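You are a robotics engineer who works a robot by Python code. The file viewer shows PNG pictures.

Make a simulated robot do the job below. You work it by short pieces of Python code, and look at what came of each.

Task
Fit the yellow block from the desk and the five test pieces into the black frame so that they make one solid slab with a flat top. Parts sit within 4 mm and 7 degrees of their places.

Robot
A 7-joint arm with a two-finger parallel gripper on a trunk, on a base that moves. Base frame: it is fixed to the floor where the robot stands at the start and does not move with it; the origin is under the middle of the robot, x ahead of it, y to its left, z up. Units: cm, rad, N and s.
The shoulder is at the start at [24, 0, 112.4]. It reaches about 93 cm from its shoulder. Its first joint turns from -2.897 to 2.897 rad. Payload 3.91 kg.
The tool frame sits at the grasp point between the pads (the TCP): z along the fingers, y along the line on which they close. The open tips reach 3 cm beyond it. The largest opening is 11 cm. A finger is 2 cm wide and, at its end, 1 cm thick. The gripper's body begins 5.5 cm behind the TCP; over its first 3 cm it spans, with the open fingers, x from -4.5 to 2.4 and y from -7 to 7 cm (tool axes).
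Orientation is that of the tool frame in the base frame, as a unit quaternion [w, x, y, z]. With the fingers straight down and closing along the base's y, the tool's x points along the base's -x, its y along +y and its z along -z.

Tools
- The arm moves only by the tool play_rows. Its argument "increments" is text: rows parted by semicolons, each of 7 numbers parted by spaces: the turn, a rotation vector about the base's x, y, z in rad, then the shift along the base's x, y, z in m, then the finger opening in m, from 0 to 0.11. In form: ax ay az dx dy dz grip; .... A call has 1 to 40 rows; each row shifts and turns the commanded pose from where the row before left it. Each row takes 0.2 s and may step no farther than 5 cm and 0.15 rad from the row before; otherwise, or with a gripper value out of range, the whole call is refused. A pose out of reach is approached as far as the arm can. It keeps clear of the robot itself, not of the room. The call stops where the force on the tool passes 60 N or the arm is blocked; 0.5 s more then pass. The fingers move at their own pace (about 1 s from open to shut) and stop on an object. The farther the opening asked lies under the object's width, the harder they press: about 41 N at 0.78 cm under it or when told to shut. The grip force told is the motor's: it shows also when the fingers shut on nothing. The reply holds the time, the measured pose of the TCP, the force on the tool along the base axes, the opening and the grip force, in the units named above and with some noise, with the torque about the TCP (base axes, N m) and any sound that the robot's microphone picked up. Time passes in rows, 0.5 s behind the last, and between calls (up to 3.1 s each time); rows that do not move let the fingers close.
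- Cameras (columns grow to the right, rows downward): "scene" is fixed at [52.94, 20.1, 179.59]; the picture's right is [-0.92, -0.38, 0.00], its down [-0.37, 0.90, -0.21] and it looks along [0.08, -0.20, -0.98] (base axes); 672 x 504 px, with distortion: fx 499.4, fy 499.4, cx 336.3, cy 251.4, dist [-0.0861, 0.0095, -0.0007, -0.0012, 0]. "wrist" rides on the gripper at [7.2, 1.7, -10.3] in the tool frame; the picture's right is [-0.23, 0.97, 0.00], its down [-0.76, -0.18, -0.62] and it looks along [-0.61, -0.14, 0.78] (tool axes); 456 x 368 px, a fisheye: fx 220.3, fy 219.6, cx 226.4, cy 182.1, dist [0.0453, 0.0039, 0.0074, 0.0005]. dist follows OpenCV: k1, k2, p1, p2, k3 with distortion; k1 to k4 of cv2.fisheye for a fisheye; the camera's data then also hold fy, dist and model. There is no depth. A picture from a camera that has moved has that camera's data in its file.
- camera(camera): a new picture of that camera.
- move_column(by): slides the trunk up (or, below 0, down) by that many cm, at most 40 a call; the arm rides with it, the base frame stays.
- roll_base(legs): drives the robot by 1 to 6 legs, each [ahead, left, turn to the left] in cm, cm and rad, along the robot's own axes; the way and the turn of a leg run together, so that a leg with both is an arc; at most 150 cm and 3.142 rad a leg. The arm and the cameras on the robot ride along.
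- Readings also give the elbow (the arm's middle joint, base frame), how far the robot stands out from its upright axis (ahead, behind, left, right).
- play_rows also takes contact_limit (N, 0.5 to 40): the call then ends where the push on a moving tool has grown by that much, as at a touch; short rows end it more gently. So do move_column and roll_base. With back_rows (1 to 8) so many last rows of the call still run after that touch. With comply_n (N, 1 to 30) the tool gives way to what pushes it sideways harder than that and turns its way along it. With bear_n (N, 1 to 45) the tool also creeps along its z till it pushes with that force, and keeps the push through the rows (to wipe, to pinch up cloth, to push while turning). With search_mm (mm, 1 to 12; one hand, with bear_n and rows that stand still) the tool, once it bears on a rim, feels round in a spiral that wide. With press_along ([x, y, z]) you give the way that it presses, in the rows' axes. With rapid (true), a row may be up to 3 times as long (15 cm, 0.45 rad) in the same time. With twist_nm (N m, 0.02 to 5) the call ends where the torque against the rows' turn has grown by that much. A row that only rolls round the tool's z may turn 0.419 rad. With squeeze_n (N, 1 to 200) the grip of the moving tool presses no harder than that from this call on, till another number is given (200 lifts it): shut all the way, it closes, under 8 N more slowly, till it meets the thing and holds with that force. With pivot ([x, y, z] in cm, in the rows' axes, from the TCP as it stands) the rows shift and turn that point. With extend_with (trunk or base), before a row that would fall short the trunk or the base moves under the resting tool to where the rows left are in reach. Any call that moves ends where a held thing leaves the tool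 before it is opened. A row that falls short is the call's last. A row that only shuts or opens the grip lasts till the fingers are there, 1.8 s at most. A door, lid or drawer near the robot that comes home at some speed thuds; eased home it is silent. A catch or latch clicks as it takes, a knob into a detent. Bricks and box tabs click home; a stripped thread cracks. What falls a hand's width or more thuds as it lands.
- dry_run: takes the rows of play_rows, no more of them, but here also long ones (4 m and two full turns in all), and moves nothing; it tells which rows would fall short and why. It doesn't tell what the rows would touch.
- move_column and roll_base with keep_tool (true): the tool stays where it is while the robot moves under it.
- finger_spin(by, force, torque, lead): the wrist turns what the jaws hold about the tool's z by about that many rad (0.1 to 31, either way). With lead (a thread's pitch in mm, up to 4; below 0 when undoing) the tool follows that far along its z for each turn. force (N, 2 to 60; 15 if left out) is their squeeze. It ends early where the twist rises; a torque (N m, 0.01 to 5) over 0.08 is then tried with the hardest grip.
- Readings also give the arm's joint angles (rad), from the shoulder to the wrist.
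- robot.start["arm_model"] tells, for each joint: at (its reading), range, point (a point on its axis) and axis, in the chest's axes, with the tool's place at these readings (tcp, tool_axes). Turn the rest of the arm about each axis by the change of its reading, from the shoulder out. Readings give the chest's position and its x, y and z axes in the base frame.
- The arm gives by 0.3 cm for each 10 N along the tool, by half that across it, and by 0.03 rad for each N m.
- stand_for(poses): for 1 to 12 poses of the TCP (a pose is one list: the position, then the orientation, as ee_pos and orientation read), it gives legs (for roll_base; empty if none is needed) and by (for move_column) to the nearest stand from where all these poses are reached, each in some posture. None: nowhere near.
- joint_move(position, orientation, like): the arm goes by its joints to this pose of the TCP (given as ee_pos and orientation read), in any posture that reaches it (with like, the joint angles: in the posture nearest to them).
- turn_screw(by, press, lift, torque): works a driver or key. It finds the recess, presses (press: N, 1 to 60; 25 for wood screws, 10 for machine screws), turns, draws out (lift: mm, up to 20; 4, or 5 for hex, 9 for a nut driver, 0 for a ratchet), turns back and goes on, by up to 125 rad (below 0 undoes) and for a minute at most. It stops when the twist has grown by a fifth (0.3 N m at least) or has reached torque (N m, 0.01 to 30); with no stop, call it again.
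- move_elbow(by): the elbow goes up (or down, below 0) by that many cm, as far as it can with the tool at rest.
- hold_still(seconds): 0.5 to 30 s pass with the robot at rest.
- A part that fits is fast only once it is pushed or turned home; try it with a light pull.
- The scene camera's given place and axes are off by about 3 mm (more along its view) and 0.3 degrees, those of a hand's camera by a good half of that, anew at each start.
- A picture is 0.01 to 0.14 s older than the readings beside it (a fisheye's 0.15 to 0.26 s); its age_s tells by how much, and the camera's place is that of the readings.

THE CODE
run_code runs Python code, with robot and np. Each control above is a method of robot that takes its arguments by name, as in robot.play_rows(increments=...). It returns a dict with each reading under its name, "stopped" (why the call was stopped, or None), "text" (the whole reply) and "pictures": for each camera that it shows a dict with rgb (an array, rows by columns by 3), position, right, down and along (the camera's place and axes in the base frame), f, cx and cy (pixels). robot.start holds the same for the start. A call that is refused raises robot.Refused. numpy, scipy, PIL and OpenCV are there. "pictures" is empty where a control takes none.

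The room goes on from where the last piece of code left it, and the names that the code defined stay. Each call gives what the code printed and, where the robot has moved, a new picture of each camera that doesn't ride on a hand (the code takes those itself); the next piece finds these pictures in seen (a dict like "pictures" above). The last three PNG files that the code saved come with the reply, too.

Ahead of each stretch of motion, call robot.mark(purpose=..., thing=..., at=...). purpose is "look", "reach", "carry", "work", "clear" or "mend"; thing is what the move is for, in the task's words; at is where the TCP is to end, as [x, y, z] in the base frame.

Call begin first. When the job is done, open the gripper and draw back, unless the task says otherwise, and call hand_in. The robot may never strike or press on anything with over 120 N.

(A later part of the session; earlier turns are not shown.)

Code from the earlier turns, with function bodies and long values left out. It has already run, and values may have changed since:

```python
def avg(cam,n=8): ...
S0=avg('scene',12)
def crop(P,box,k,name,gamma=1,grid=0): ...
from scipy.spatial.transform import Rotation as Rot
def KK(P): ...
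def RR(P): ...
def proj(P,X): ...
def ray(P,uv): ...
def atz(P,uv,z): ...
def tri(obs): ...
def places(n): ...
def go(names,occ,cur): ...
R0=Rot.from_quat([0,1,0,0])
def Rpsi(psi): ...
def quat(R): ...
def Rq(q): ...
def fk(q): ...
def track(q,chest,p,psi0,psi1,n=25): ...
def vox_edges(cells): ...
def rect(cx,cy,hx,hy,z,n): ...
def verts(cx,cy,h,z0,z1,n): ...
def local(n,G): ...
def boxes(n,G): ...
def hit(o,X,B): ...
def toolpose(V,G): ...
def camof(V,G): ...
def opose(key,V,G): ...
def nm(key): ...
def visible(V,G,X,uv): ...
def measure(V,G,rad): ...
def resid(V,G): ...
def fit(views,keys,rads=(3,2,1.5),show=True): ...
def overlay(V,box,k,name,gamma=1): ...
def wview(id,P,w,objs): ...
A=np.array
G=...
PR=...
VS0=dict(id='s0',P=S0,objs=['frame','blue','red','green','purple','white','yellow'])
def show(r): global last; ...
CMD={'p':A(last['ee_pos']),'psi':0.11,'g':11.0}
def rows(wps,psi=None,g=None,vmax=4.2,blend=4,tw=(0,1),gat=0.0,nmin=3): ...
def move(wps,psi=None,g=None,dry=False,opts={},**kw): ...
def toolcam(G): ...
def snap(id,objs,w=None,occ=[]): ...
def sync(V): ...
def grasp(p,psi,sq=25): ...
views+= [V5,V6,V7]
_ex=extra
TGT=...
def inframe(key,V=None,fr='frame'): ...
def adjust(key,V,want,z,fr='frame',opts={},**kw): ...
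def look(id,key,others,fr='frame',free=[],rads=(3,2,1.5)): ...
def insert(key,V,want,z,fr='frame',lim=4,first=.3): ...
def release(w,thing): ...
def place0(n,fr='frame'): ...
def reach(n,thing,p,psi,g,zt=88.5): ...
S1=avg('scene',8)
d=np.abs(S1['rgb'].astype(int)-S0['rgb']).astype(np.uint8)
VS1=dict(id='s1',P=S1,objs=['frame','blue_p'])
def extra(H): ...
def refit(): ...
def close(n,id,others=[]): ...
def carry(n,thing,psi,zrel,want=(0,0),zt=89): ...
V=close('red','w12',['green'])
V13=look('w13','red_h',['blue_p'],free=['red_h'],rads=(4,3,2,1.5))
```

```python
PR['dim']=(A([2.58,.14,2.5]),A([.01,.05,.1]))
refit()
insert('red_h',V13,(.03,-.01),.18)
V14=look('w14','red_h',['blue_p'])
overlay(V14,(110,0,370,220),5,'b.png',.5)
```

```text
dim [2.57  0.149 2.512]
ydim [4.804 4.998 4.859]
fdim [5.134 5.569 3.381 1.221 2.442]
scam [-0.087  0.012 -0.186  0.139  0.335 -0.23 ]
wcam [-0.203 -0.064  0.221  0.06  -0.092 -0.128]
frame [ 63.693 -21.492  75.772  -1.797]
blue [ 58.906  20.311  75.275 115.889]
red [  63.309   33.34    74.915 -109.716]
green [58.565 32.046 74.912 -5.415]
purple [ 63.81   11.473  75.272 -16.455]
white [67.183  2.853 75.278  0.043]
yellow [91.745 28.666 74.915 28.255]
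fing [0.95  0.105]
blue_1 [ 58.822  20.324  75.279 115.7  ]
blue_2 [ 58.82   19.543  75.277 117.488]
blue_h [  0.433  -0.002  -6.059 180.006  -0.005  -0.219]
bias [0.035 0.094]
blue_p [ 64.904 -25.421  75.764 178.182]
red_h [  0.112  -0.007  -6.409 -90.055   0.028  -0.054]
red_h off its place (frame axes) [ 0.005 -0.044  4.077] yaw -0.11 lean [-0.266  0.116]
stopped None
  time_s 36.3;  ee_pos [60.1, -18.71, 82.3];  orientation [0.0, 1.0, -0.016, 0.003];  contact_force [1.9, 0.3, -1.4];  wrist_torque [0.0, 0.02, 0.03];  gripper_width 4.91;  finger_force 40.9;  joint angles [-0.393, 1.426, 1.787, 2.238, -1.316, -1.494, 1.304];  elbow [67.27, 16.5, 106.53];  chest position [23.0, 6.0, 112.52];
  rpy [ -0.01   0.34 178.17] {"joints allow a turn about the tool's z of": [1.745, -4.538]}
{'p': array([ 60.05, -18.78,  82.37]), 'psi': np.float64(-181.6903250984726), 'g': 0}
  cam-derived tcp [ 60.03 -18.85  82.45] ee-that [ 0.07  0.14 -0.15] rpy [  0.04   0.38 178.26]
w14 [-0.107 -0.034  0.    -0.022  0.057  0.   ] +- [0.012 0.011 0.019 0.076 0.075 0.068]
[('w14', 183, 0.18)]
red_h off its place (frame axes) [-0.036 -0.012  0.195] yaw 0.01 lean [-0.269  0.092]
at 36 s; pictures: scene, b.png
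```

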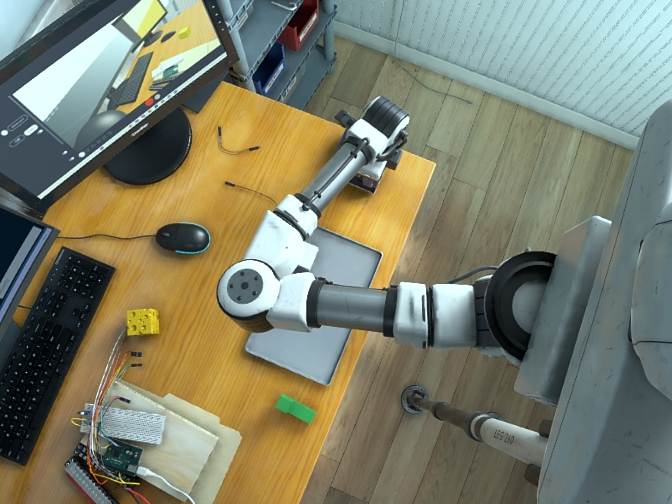

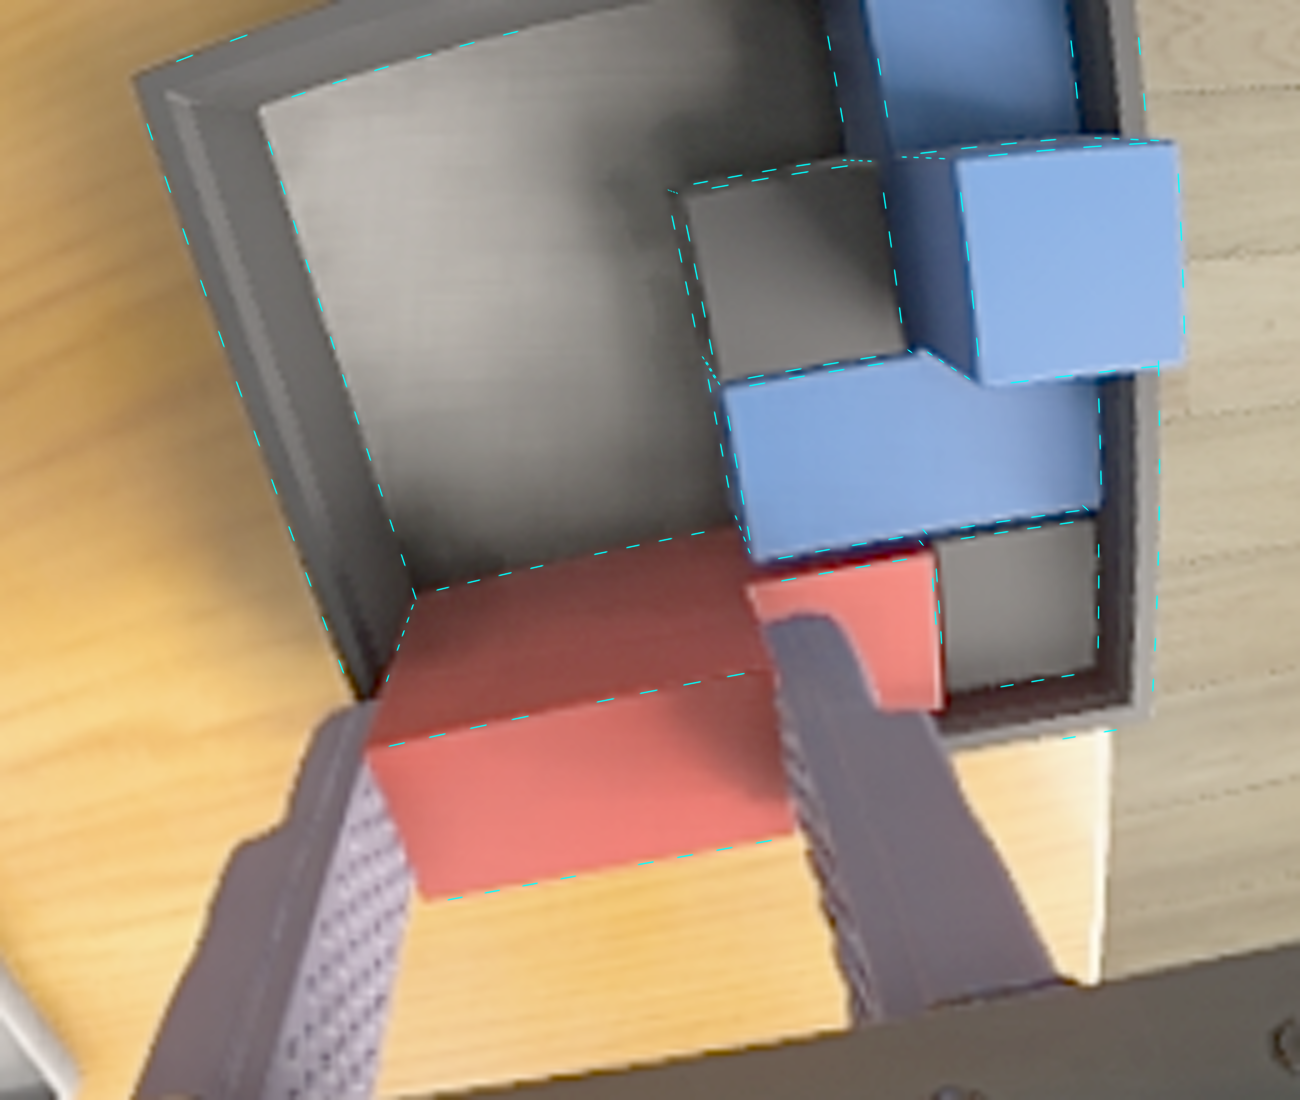

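```python
release(6.2,'red test piece')
G['red_p']=place0('red'); V=snap('w15',['frame','blue_p','red_p']); views.append(V)
fit([V],['w15','red_p']); d,y=inframe('red_p'); inframe('blue_p')
overlay(V,(110,0,370,220),4,'a.png',.5)
assert np.abs(d).max()<.25
reach('green','green test piece',[58.57,32.0,81.3],-95.4,4.6)
V=snap('w16',['green']); views.append(V)
fit([V],['w16'],rads=(4,3,2)); overlay(V,(110,40,340,220),5,'b.png',.8)
```

```text
stopped None
  time_s 37.0;  ee_pos [60.1, -18.71, 82.28];  orientation [0.0, 1.0, -0.017, 0.003];  contact_force [0.4, -0.1, -0.2];  wrist_torque [0.03, 0.05, 0.01];  gripper_width 6.18;  finger_force 0.1;  joint angles [-0.393, 1.426, 1.789, 2.238, -1.316, -1.494, 1.306];  elbow [67.2, 16.3, 106.39];  chest position [23.0, 6.0, 112.52];
  rpy [ -0.01   0.34 178.05] {'mean force': [0.07, 0.09, -0.33], "joints allow a turn about the tool's z of": [1.745, -4.538]}
  cam-derived tcp [ 60.03 -18.85  82.43] ee-that [ 0.07  0.14 -0.15] rpy [  0.06   0.38 178.22]
w15 [-0.105 -0.044 -0.005 -0.02   0.056  0.009] +- [0.012 0.011 0.017 0.075 0.074 0.068]
red_p [ 59.934 -18.834  75.771  88.26 ] +- [0.019 0.016 0.019 0.317]
[('w15', 194, 0.16)]
red_p off its place (frame axes) [ 0.014 -0.032 -0.001] yaw 0.06 lean [0. 0.]
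blue_p off its place (frame axes) [ 0.048 -0.034 -0.008] yaw -0.02 lean [0. 0.]
would fall short: row 8, 9, 10 (row 8: joint 4 at its end (1 is at the shoulder); short by 1.1 cm and 0.035 rad; another posture of the arm reaches the last pose; with extend_with the robot looks for a place from which the rows are in reach)
  cam-derived tcp [ 60.03 -18.85  82.43] ee-that [ 0.07  0.14 -0.15] rpy [  0.06   0.38 178.22]
w16 [0. 0. 0. 0. 0. 0.] +- [0.05 0.05 0.05 0.08 0.08 0.08]
numpy/_core/fromnumeric.py:3860: RuntimeWarning: Mean of empty slice.
  return _methods._mean(a, axis=axis, dtype=dtype,
numpy/_core/_methods.py:144: RuntimeWarning: invalid value encountered in scalar divide
  ret = ret.dtype.type(ret / rcount)
[('w16', 0, nan)]
at 37 s; pictures: scene, a.png, b.png
```

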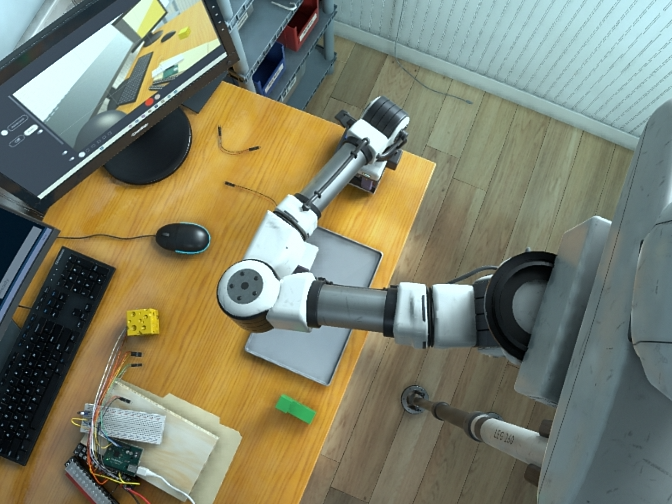

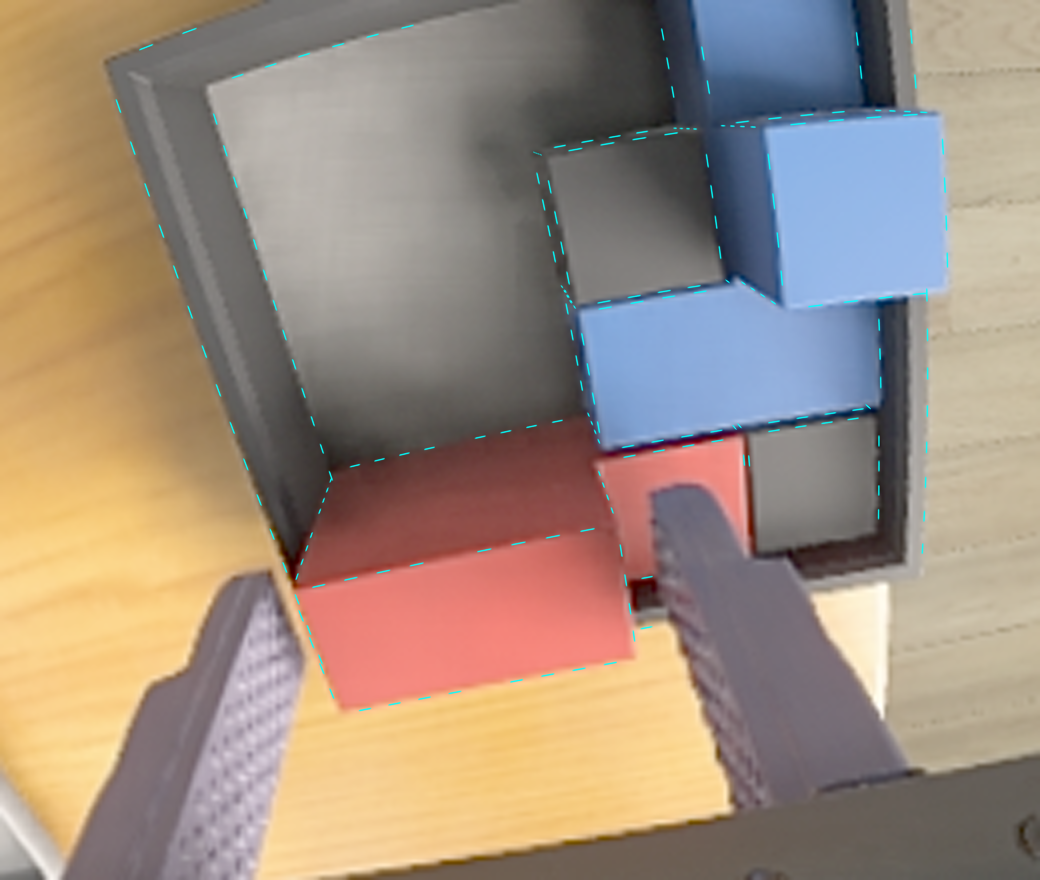

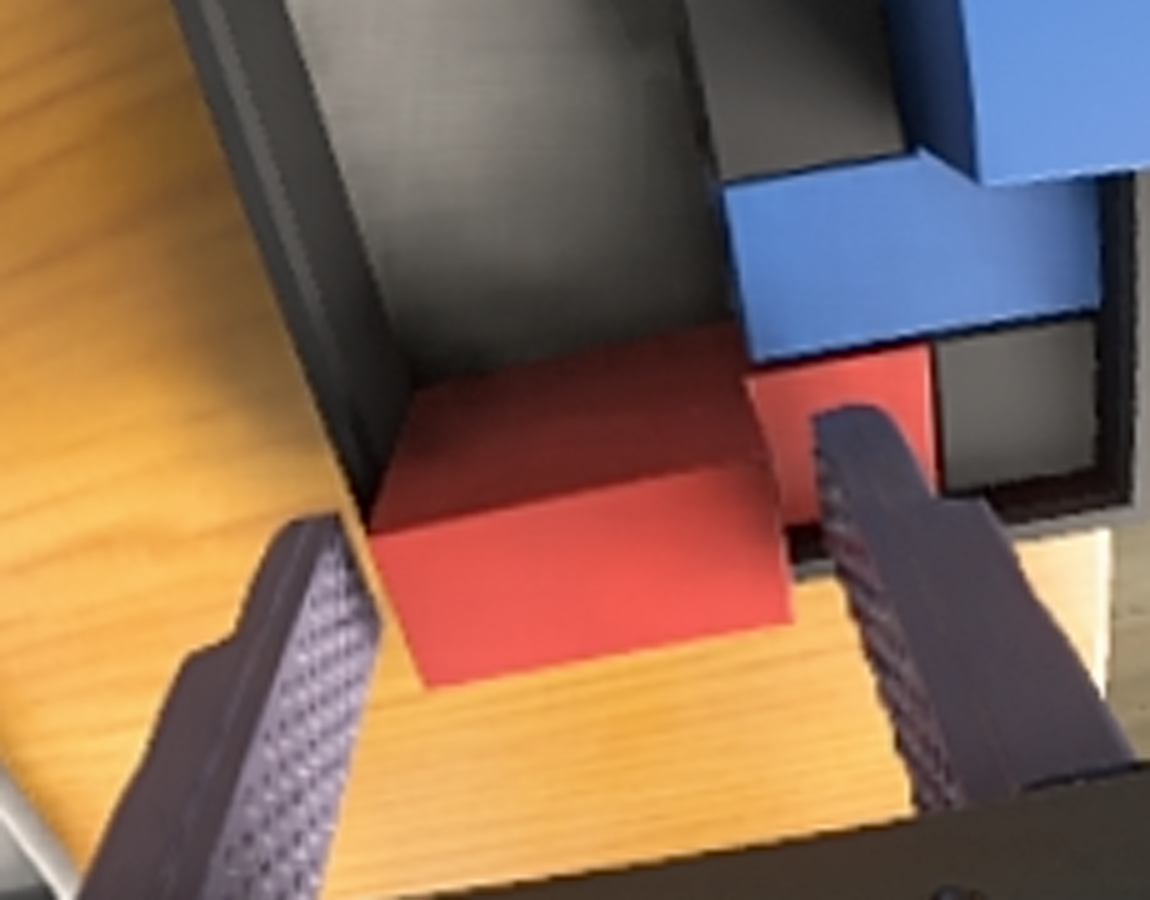

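```python
views.pop()
def reach(n,thing,p,psi,g,zt=88.5,via=[]):
    robot.mark(purpose='reach',thing=thing,at=list(map(float,p)))
    a=CMD['p'].copy(); a[2]=zt; L=np.linalg.norm(A(p[:2])-a[:2])+2*zt-p[2]-CMD['p'][2]
    kw=dict(psi=psi,g=g,tw=(3.5/L,1-min(5,zt-p[2])/L),gat=5/L,blend=3.5); w=[a]+[[*v,zt] for v in via]+[[p[0],p[1],zt],p]
    txt,_=rows(w,**kw); d=robot.dry_run(increments=txt)['text']; print(d)
    assert 'every row' in d; move(w,**kw)
reach('green','green test piece',[58.57,31.95,81.3],-95.4,4.6,via=[(62.3,-3),(62.5,8),(61.7,18)])
V=snap('w16',['green']); views.append(V)
fit([V],['w16'],rads=(4,3,2)); overlay(V,(110,40,340,220),5,'b.png',.8); print(toolpose(V,G)[0],G['green'])
```

```text
every row is in reach
stopped None
  time_s 41.3;  ee_pos [58.47, 32.01, 81.24];  orientation [-0.002, 0.742, 0.67, 0.002];  contact_force [-0.6, -0.3, 0.2];  wrist_torque [0.03, -0.05, -0.01];  gripper_width 4.59;  finger_force 0.0;  joint angles [-1.918, 1.484, 1.847, 2.236, -1.325, -1.414, 1.323];  elbow [23.99, 40.94, 108.53];  chest position [22.98, 5.85, 112.43];
  rpy [ -0.02   0.32 -95.84] {"joints allow a turn about the tool's z of": [1.745, -4.538]}
  cmd {'p': array([58.57, 31.95, 81.3 ]), 'psi': -95.4, 'g': 4.6} err [-0.1   0.06 -0.06]
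  cam-derived tcp [58.37 32.04 81.23] ee-that [ 0.1  -0.03  0.01] rpy [ -0.09   0.4  -95.67]
w16 [-0.021 -0.039  0.016 -0.017  0.016  0.009] +- [0.017 0.018 0.036 0.077 0.078 0.076]
[('w16', 68, 0.12)]
[58.4  31.98 81.25] [58.57 32.05 74.91 -5.41]
at 41 s; pictures: scene, b.png
```

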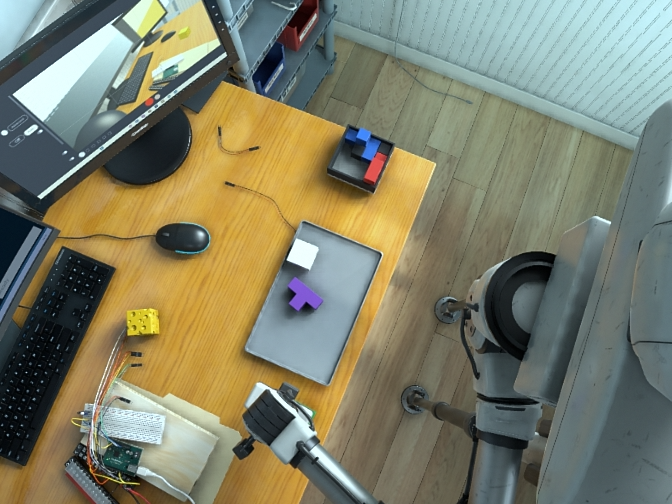

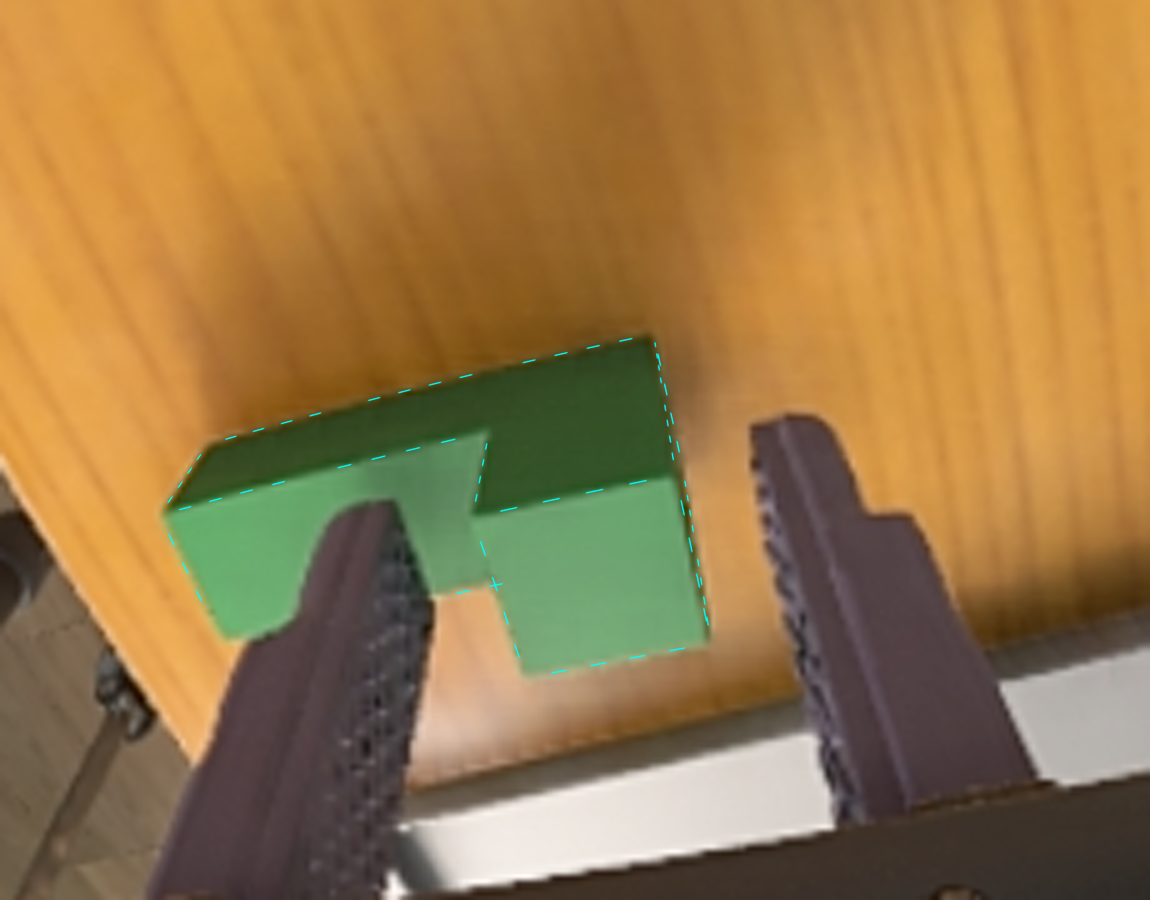

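```python
def carry(n,thing,psi,zrel,want=(0,0),zt=89,via=[],zend=82.3):
    t=place0(n)[:3]+[want[0],want[1],zrel]-Rot.from_euler('z',psi,degrees=True).apply(G[n+'_h'][:3])
    robot.mark(purpose='carry',thing=thing,at=[float(t[0]),float(t[1]),zend])
    a=CMD['p'].copy(); a[2]=zt; L=np.linalg.norm(t[:2]-a[:2])+2*zt-t[2]-CMD['p'][2]
    kw=dict(psi=psi,tw=(5/L,1-3/L),vmax=3.6,blend=2.5); w=[a]+[[*v,zt] for v in via]+[[t[0],t[1],zt],t]
    txt,_=rows(w,**kw); d=robot.dry_run(increments=txt)['text']; print(txt.count(';')+1,d)
    assert 'every row' in d; r=move(w,**kw); assert not r['stopped']; return r
V=close('green','w17')
assert 2.1<last['gripper_width']<2.6
r=carry('green','green test piece',-1.6,4.1,want=(.02,0.03),via=[(62.3,17)])
V18=look('w18','green_h',['blue_p','red_p'],free=['green_h'],rads=(4,3,2,1.5))
overlay(V18,(70,0,330,220),5,'b.png',.5)
```

```text
stopped None
  time_s 42.2;  ee_pos [58.47, 32.03, 81.23];  orientation [-0.001, 0.739, 0.674, 0.002];  contact_force [0.3, -0.5, 0.5];  wrist_torque [-0.03, 0.0, 0.0];  gripper_width 2.36;  finger_force 41.4;  joint angles [-1.918, 1.484, 1.847, 2.236, -1.323, -1.414, 1.316];  elbow [24.02, 40.7, 108.14];  chest position [22.98, 5.86, 112.43];
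  rpy [  0.07   0.25 -95.27] {'mean force': [0.04, 0.09, -0.11], "joints allow a turn about the tool's z of": [1.745, -4.538]}
  cam-derived tcp [58.42 32.09 81.34] ee-that [ 0.05 -0.06 -0.11] rpy [ -0.02   0.31 -95.23]
expected [ 0.04  0.12 -6.37] 90
green_h [ 0.019 -0.    -6.36  89.799  0.058 -0.029] +- [0.026 0.022 0.046 0.207 0.271 0.296]
[('w17', 44, 0.1)]
20 every row is in reach
stopped None
  time_s 46.6;  ee_pos [67.49, -17.78, 86.14];  orientation [-0.003, 0.014, 1.0, -0.002];  contact_force [0.4, 0.6, -1.2];  wrist_torque [0.01, -0.01, 0.0];  gripper_width 2.36;  finger_force 41.0;  joint angles [-0.454, 1.37, 1.611, 2.084, -1.382, -1.632, -1.597];  elbow [66.5, 18.25, 104.98];  chest position [22.98, 5.85, 112.41];
  rpy [-0.23  0.34 -1.6 ] {"joints allow a turn about the tool's z of": [4.538, -1.396]}
  cmd {'p': array([ 67.67, -17.73,  86.23]), 'psi': -1.6, 'g': 0} err [-0.18 -0.05 -0.09]
  cam-derived tcp [ 67.45 -17.97  86.23] ee-that [ 0.04  0.19 -0.09] rpy [-0.22  0.49 -1.58]
w18 [ 0.083 -0.018  0.071 -0.038  0.002  0.027] +- [0.012 0.018 0.028 0.076 0.076 0.066]
green_h [ 0.013 -0.004 -6.331 89.869 -0.003  0.203] +- [0.026 0.024 0.047 0.223 0.285 0.295]
[('w18', 240, 0.16)]
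green_h off its place (frame axes) [-0.152 -0.167  4.151] yaw 0.11 lean [0.691 0.266]
at 47 s; pictures: scene, b.png
```

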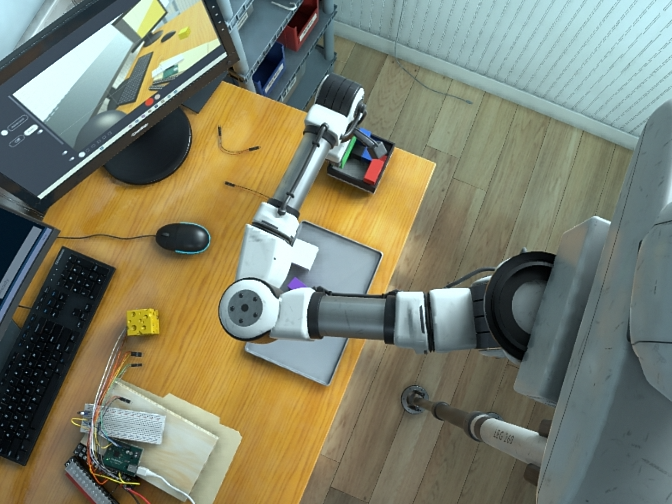

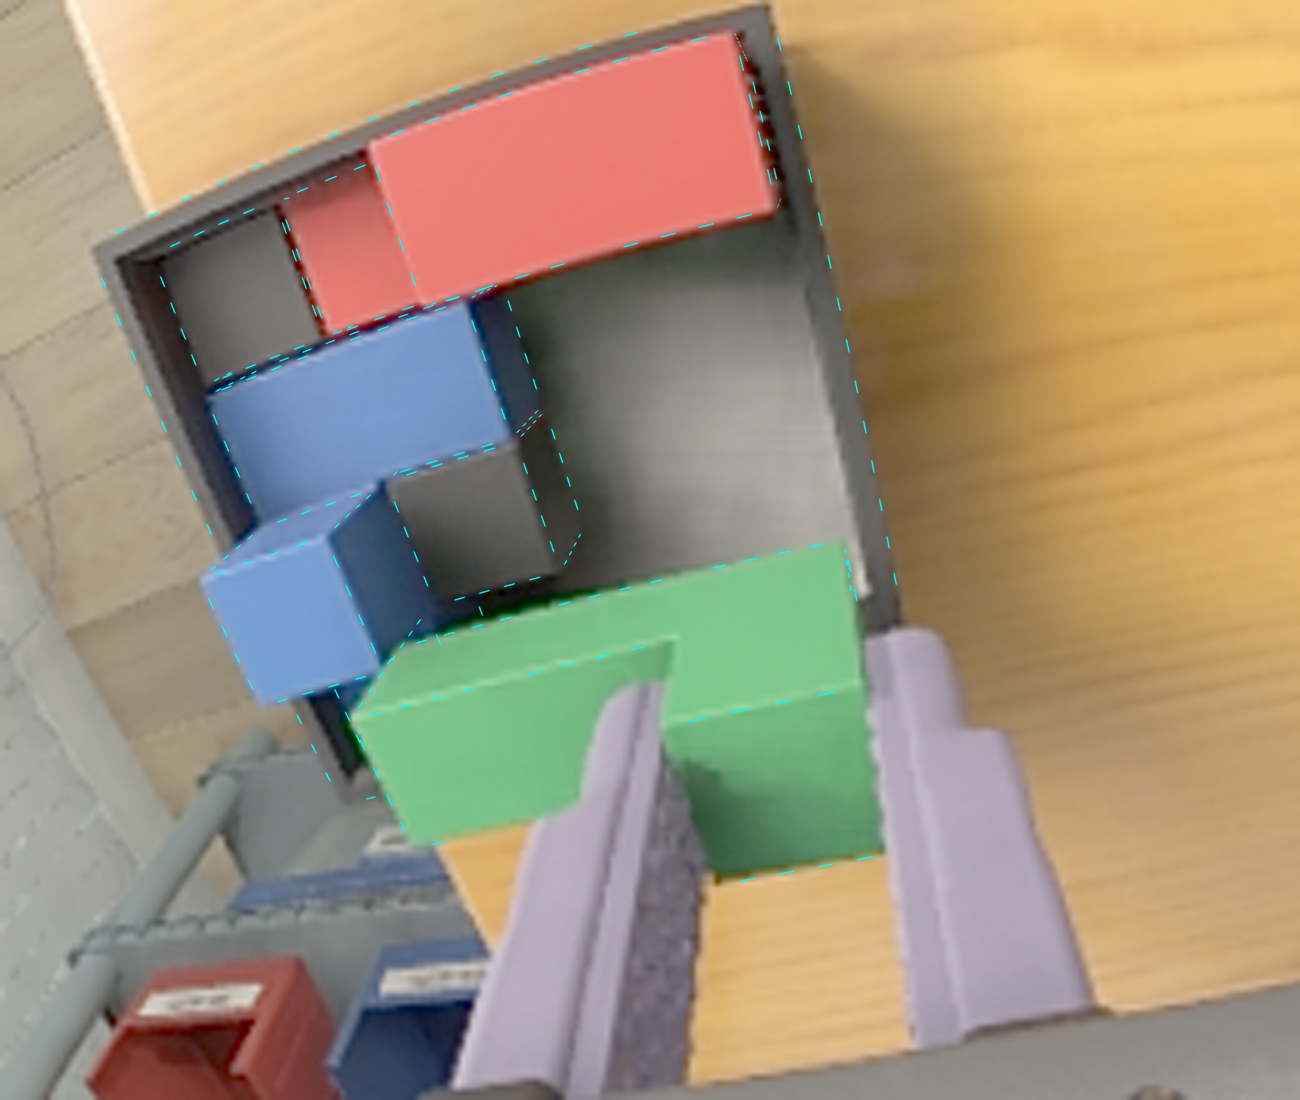

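```python
fit(views,list(G.keys()),rads=(2,1.5),show=False); inframe('blue_p'); inframe('red_p'); print(G['dim'],G['fdim'],G['frame'])
def insert(key,V,want,z,fr='frame',lim=4,first=.3,tilt=(0,0)):
    d,yaw=inframe(key,V,fr); Rf=Rot.from_euler('z',G[fr][3],degrees=True)
    t,_=opose(key,V,G); p,_=toolpose(V,G); arm=t-p; rv=np.radians([tilt[0],tilt[1],-yaw])
    dl=Rf.apply([want[0]-d[0],want[1]-d[1],0])-(Rot.from_rotvec(rv).apply(arm)-arm); dl[2]=0
    dz=z-d[2]+first; n=int(np.ceil(-dz/.35))
    R=['%.6f %.6f %.6f %.6f %.6f %.6f 0'%(*(rv/2),dl[0]/200,dl[1]/200,-first/200)]*2+['0 0 0 0 0 %.6f 0'%(dz/n/100)]*n
    r=robot.play_rows(increments='; '.join(R),contact_limit=lim); show(r)
    CMD['p']=CMD['p']+dl+[0,0,z-d[2]]; CMD['psi']-=yaw
    if r['stopped']: print(r['text']); CMD['p']=A(r['ee_pos'])
    print(CMD)
insert('green_h',V18,(-.01,-.02),.2,tilt=(0.05,-.35))
V19=look('w19','green_h',['blue_p','red_p'])
overlay(V19,(70,0,330,220),5,'b.png',.5)
```

```text
blue_p off its place (frame axes) [ 0.029 -0.058 -0.017] yaw -0.03 lean [0. 0.]
red_p off its place (frame axes) [-0.023 -0.026  0.   ] yaw -0.02 lean [0. 0.]
[2.56 0.14 2.52] [5.13 5.58 3.37 1.19 2.45] [ 63.74 -21.48  75.69  -1.78]
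green_h off its place (frame axes) [-0.175 -0.156  4.198] yaw 0.13 lean [0.61  0.235]
stopped stopped in row 7: the force on the tool changed by as much as was asked; the commanded pose now lies on the row's line, as far along as the tool got
  time_s 48.4;  ee_pos [67.73, -17.57, 84.97];  orientation [0.001, 0.015, 1.0, 0.001];  contact_force [-1.6, -0.4, 0.9];  wrist_torque [-0.02, 0.02, 0.03];  gripper_width 2.36;  finger_force 41.1;  joint angles [-0.459, 1.367, 1.641, 2.08, -1.356, -1.609, -1.592];  elbow [66.35, 18.45, 104.94];  chest position [22.97, 6.05, 112.5];
  rpy [ 0.12 -0.11 -1.72] {"joints allow a turn about the tool's z of": [4.538, -1.571], 'stopped in row 7': "the force on the tool changed by as much as was asked; the commanded pose now lies on the row's line, as far along as the tool got"}
time_s: 48.4
ee_pos: [67.73, -17.57, 84.97]
orientation: [0.001, 0.015, 1.0, 0.001]
contact_force: [-1.6, -0.4, 0.9]
wrist_torque: [-0.02, 0.02, 0.03]
gripper_width: 2.36
finger_force: 41.1
joint angles: [-0.459, 1.367, 1.641, 2.08, -1.356, -1.609, -1.592]
elbow: [66.35, 18.45, 104.94]
joints allow a turn about the tool's z of: [4.538, -1.571]
trunk travel left (down, up): [-63.9, 4.3]
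robot x, y, heading: [9.15, 5.82, 0.005]
stands out: [65.4, 34.0, 34.0, 34.0]
chest position: [22.97, 6.05, 112.5]
chest axes: [[1.0, 0.0025, 0.0], [-0.0025, 1.0, 0.0], [0.0, 0.0, 1.0]]
stopped in row 7: the force on the tool changed by as much as was asked; the commanded pose now lies on the row's line, as far along as the tool got
{'p': array([ 67.73, -17.57,  84.97]), 'psi': np.float64(-1.7302586034532341), 'g': 0}
  cam-derived tcp [ 67.67 -17.68  85.1 ] ee-that [ 0.06  0.11 -0.13] rpy [-0.05 -0.09 -1.59]
w19 [ 0.017 -0.06  -0.012 -0.03   0.003 -0.004] +- [0.011 0.016 0.025 0.074 0.075 0.065]
[('w19', 254, 0.14)]
green_h off its place (frame axes) [0.056 0.059 2.98 ] yaw 0.10 lean [0.035 0.064]
at 48 s; pictures: scene, b.png
```

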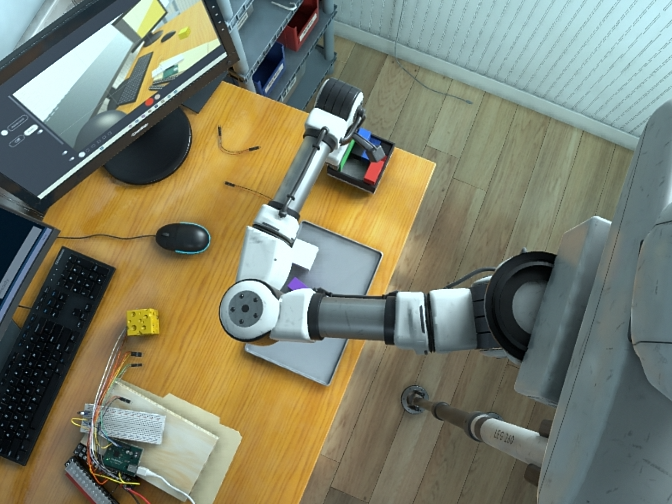

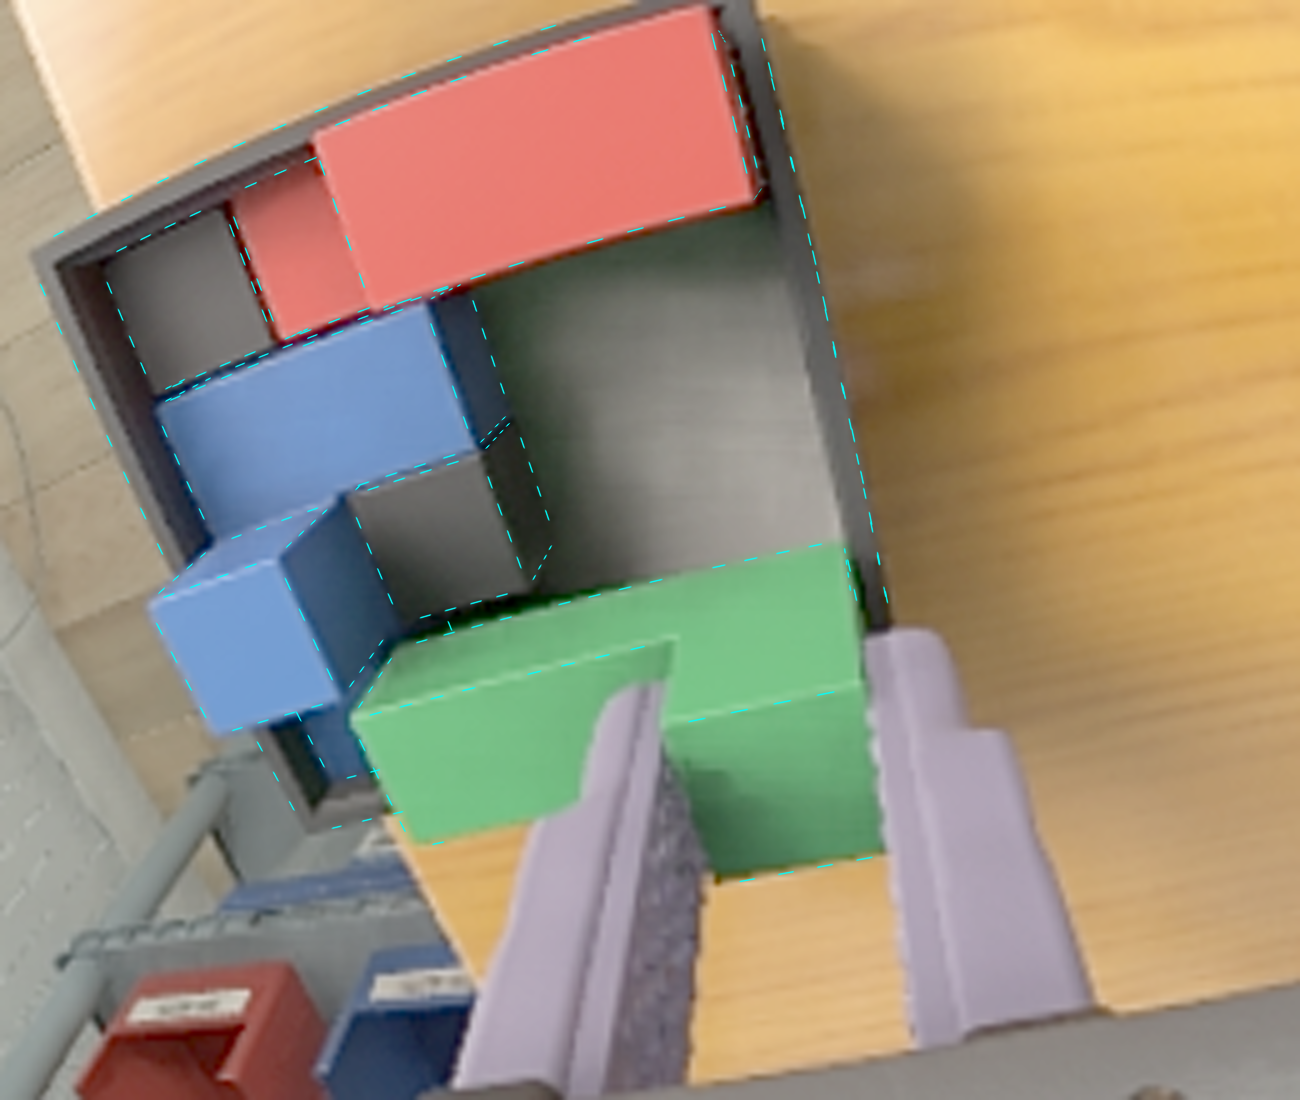

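```python
insert('green_h',V19,(-.02,0.0),.2,first=.15,lim=5)
V20=look('w20','green_h',['blue_p','red_p'])
overlay(V20,(50,0,310,220),5,'b.png',.5)
```

```text
green_h off its place (frame axes) [0.056 0.059 2.98 ] yaw 0.10 lean [0.035 0.064]
stopped None
  time_s 50.8;  ee_pos [67.66, -17.76, 82.17];  orientation [0.001, 0.015, 1.0, 0.0];  contact_force [-0.1, -2.4, 1.1];  wrist_torque [-0.08, -0.01, 0.04];  gripper_width 2.36;  finger_force 41.6;  joint angles [-0.464, 1.328, 1.695, 2.065, -1.299, -1.578, -1.581];  elbow [65.54, 18.2, 103.36];  chest position [22.97, 6.03, 112.5];
  rpy [ 0.   -0.11 -1.72] {"joints allow a turn about the tool's z of": [4.538, -1.571]}
{'p': array([ 67.65, -17.63,  82.19]), 'psi': np.float64(-1.8327268522950633), 'g': 0}
  cam-derived tcp [ 67.49 -17.66  82.31] ee-that [ 0.17 -0.1  -0.14] rpy [-0.06 -0.13 -1.65]
w20 [ 0.088 -0.012  0.12  -0.058  0.022  0.004] +- [0.009 0.014 0.02  0.074 0.073 0.062]
[('w20', 245, 0.13)]
green_h off its place (frame axes) [0.007 0.017 0.314] yaw 0.05 lean [0.019 0.095]
at 51 s; pictures: scene, b.png
```

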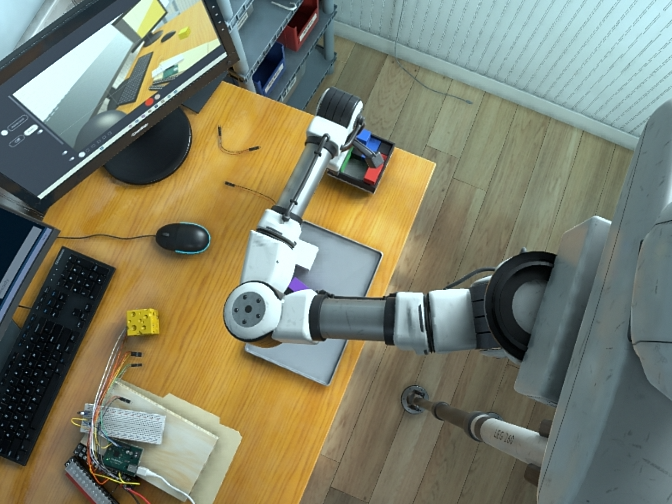

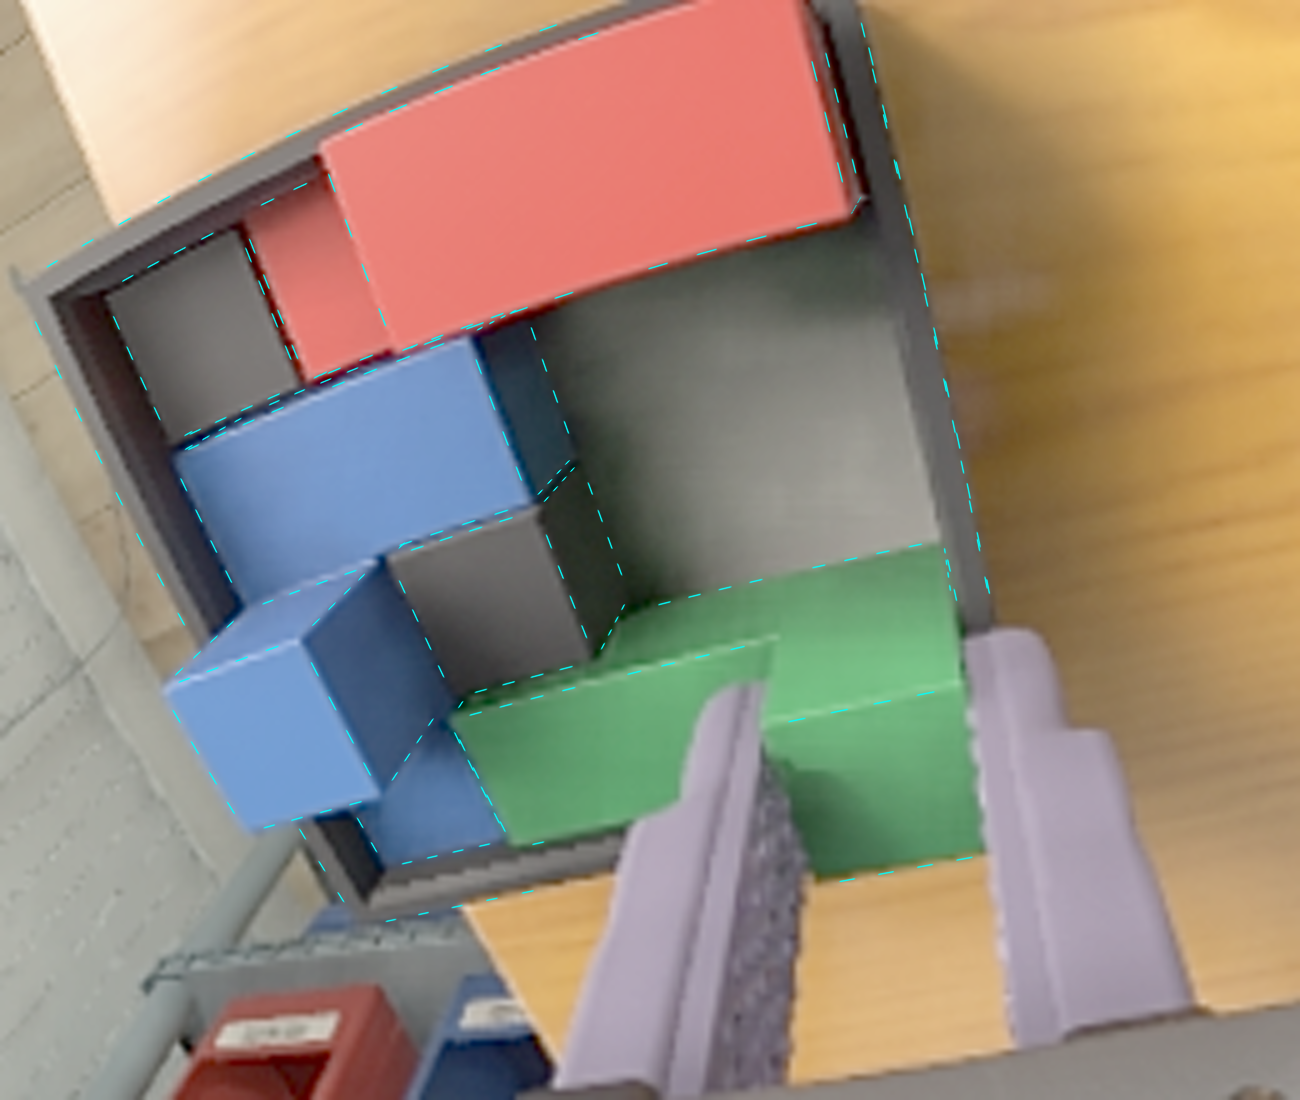

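```python
release(3.8,'green test piece')
G['green_p']=place0('green'); V=snap('w21',['frame','blue_p','red_p','green_p']); views.append(V)
PR['w20']=(np.zeros(6),A([.12]*3+[.2]*3))
fit([V],['w21','green_p']); d,y=inframe('green_p')
overlay(V,(50,0,310,220),4,'a.png',.5)
assert np.abs(d).max()<.25
print(G['yellow'])
reach('yellow','yellow block',[G['yellow'][0],G['yellow'][1],81.3],-151.7,7.8)
V=snap('w22',['yellow']); views.append(V)
fit([V],['yellow','ydim'],rads=(6,4,3,2)); overlay(V,(110,40,340,220),5,'b.png',1); print(toolpose(V,G)[0],G['yellow'])
```

```text
stopped None
  time_s 51.6;  ee_pos [67.88, -17.53, 82.3];  orientation [0.001, 0.015, 1.0, 0.0];  contact_force [0.5, -0.2, 0.8];  wrist_torque [-0.02, 0.0, 0.01];  gripper_width 3.86;  finger_force 0.1;  joint angles [-0.466, 1.328, 1.693, 2.063, -1.299, -1.578, -1.578];  elbow [65.75, 18.7, 103.38];  chest position [22.98, 6.05, 112.5];
  rpy [ 0.   -0.11 -1.72] {'mean force': [-0.33, -1.27, 0.12], "joints allow a turn about the tool's z of": [4.538, -1.571]}
  cam-derived tcp [ 67.67 -17.54  82.32] ee-that [ 0.21  0.01 -0.02] rpy [-0.04  0.06 -1.62]
w21 [-0.022 -0.078 -0.055 -0.03  -0.005 -0.002] +- [0.009 0.013 0.02  0.072 0.072 0.061]
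green_p [ 67.733 -17.772  75.694  87.629] +- [0.023 0.018 0.019 0.348]
[('w21', 277, 0.15)]
green_p off its place (frame axes) [ 0.039 -0.013  0.   ] yaw -0.59 lean [0. 0.]
[91.76 28.68 74.87 28.45]
every row is in reach
stopped None
  time_s 56.9;  ee_pos [91.65, 28.81, 81.0];  orientation [0.0, 0.969, 0.245, 0.0];  contact_force [0.6, 0.4, -0.6];  wrist_torque [0.02, 0.02, -0.01];  gripper_width 7.83;  finger_force 0.1;  joint angles [-0.963, 1.431, 1.665, 1.176, -1.478, -1.431, 2.423];  elbow [56.25, 33.26, 106.92];  chest position [22.96, 5.92, 112.21];
  rpy [   0.      0.   -151.62] {"joints allow a turn about the tool's z of": [0.524, -5.411]}
  cmd {'p': array([91.76, 28.68, 81.3 ]), 'psi': -151.7, 'g': 7.8} err [-0.11  0.13 -0.3 ]
  cam-derived tcp [91.58 28.76 81.33] ee-that [ 0.07  0.05 -0.33] rpy [   0.03   -0.06 -151.52]
yellow [91.641 28.674 74.87  28.568] +- [0.059 0.023 0.02  0.469]
ydim [4.933 4.814 4.966] +- [0.068 0.049 0.104]
[('w22', 46, 0.27)]
[91.62 28.79 81.16] [91.64 28.67 74.87 28.57]
at 57 s; pictures: scene, a.png, b.png
```

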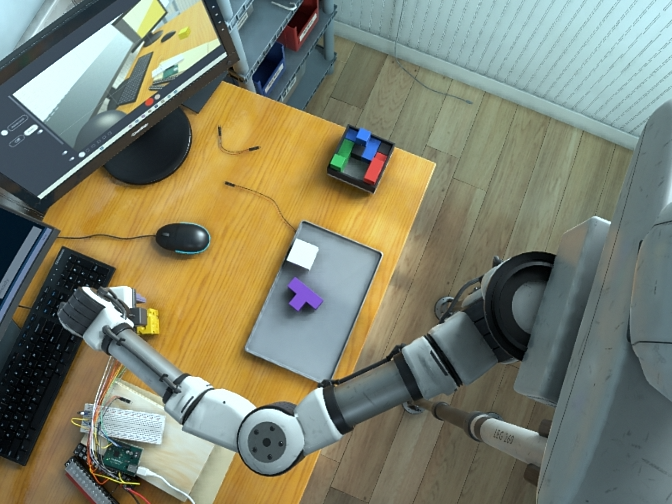

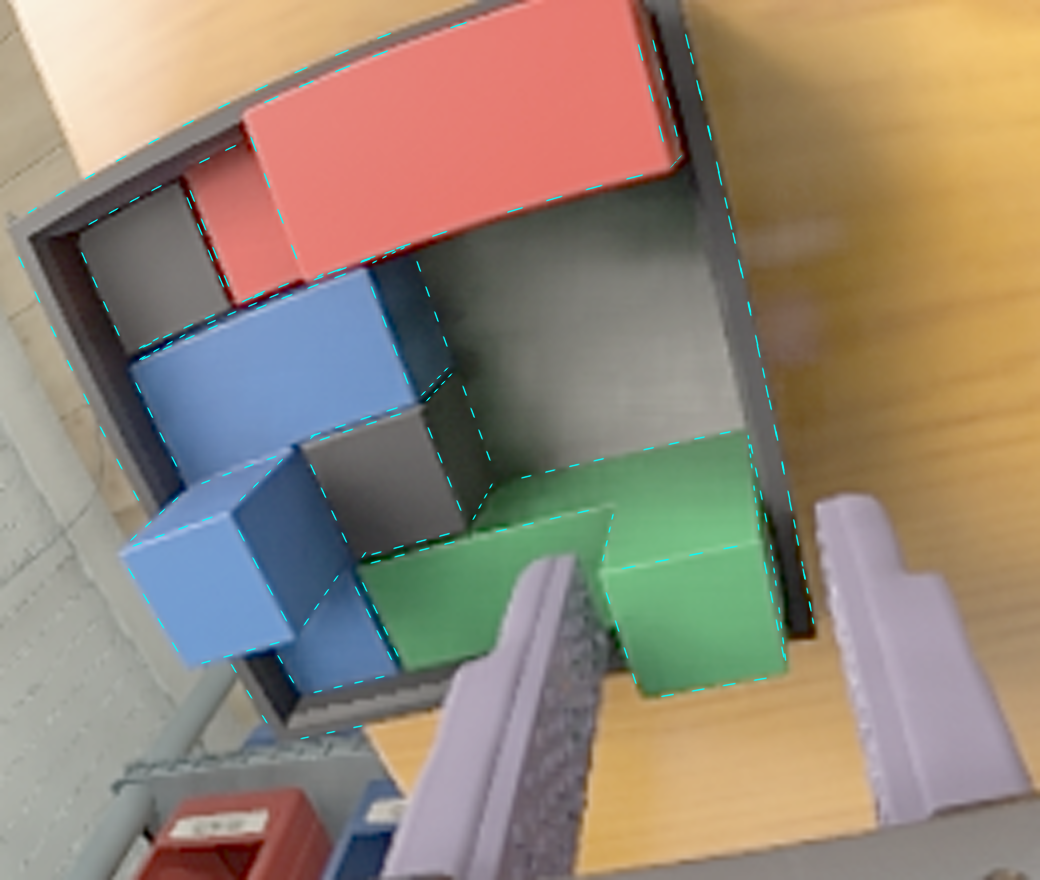

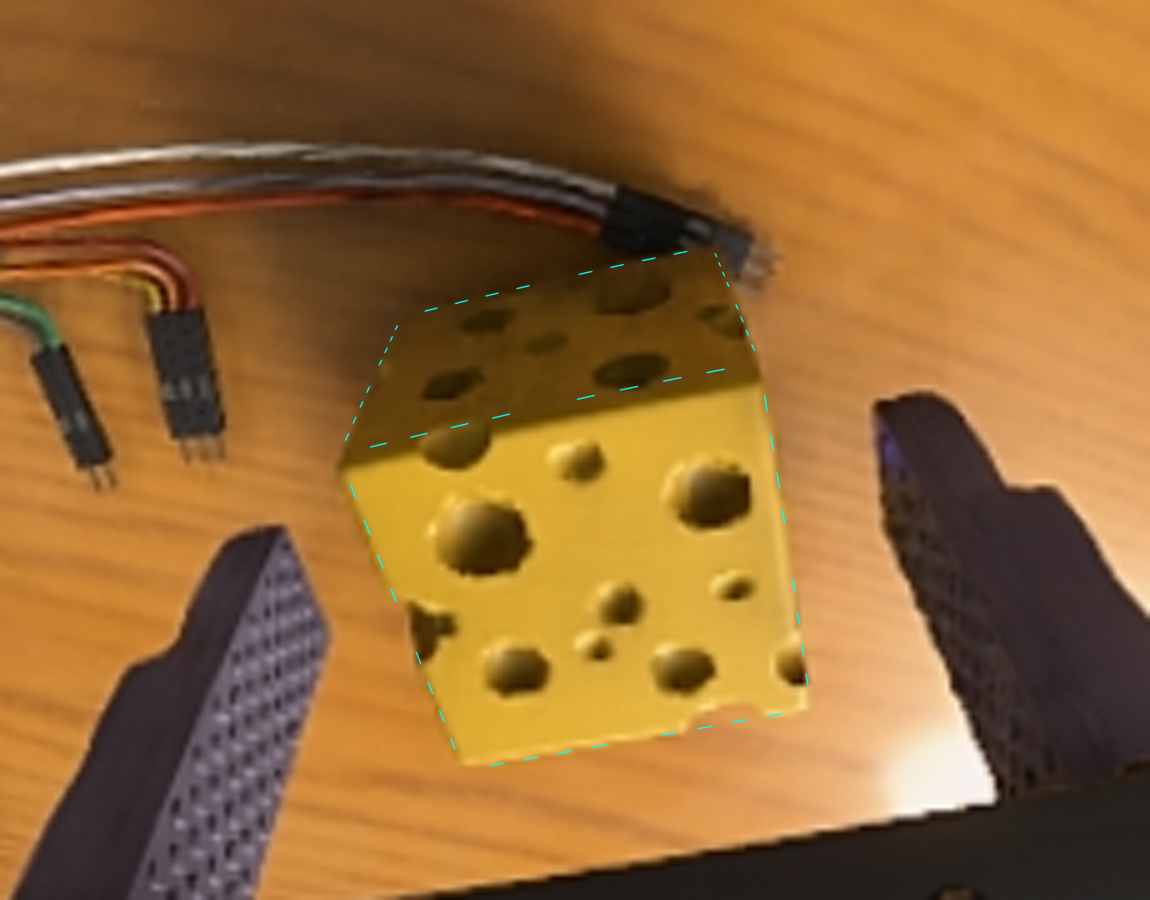

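```python
V22=views.pop()
r=robot.play_rows(increments='0 0 0 0 0 0 0; 0 0 0 0 0 0 0'); show(r); CMD['g']=0
VS0['objs'].remove('yellow')
_local=local; _boxes=boxes
CY=A([-7.0,1.64,16.4])
def local(n,G):
    if n!='yellow': return _local(n,G)
    s,h,r=G['ydim']; c=s/2-r; X=[];T=[]
    for t in np.linspace(-.85,.85,16):
        X+=[(-c,t*c,r),(c,t*c,h-r),(t*c,c,h-r),(t*c,-c,h-r),(-c,c,h/2+t*(h/2-r)),(-c,-c,h/2+t*(h/2-r))]; T+=[(0,1,0),(0,1,0),(1,0,0),(1,0,0),(0,0,1),(0,0,1)]
    X=A(X);T=A(T,float); N=np.cross(X-CY,T); N/=np.linalg.norm(N,axis=1)[:,None]; N*=np.sign((N*(X-[0,0,h/2])).sum(1))[:,None]
    return X+r*N,T
def boxes(n,G):
    if n!='yellow': return _boxes(n,G)
    s,h,r=G['ydim']; c=s/2-abs(r)*.5-.02; return [(A([-c,-c,.5*abs(r)+.02]),A([c,c,h-.5*abs(r)-.02]))]
G['ydim']=A([r['gripper_width']+.09,5.03,.2]); PR['ydim']=(G['ydim'].copy(),A([.02,.05,.2]))
G['yellow_h0']=A([0,.1,-6.3,0,0,0.]); PR['yellow_h0']=(G['yellow_h0'].copy(),A([1,1,.1,2,.15,.15]))
G['yellow_h']=A([0,0,-6.3,0,0,0.]); PR['yellow_h']=(G['yellow_h'].copy(),A([1,.03,.1,.3,.2,.3]))
V22['objs']=['yellow_h0']; V23=snap('w23',['yellow_h'],w=r['gripper_width']+.03)
fit([V22,V23],['yellow_h0','yellow_h','ydim'],rads=(3,2,1.5))
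overlay(V22,(150,70,300,210),6,'a.png');overlay(V23,(150,70,300,210),6,'b.png')
```

```text
stopped None
  time_s 58.3;  ee_pos [91.64, 28.82, 81.04];  orientation [0.0, 0.969, 0.245, 0.001];  contact_force [0.3, 0.3, -1.0];  wrist_torque [-0.03, 0.01, 0.0];  gripper_width 4.89;  finger_force 41.3;  joint angles [-0.965, 1.431, 1.665, 1.178, -1.478, -1.431, 2.423];  elbow [56.25, 33.26, 106.92];  chest position [22.96, 5.92, 112.21];
  rpy [   0.03    0.11 -151.62] {'mean force': [-0.15, -0.04, 0.13], "joints allow a turn about the tool's z of": [0.524, -5.411]}
  cam-derived tcp [91.57 28.76 81.36] ee-that [ 0.07  0.06 -0.32] rpy [   0.01   -0.02 -151.5 ]
yellow_h0 [ 0.096  0.111 -6.439  0.968  0.041  0.022] +- [0.039 0.018 0.069 0.449 0.147 0.148]
yellow_h [ 0.008  0.018 -6.284  0.136 -0.018  0.172] +- [0.038 0.015 0.067 0.258 0.177 0.282]
ydim [4.966 5.031 0.121] +- [0.019 0.043 0.061]
[('w22', 84, 0.28), ('w23', 77, 0.27)]
at 58 s; pictures: scene, a.png, b.png
```

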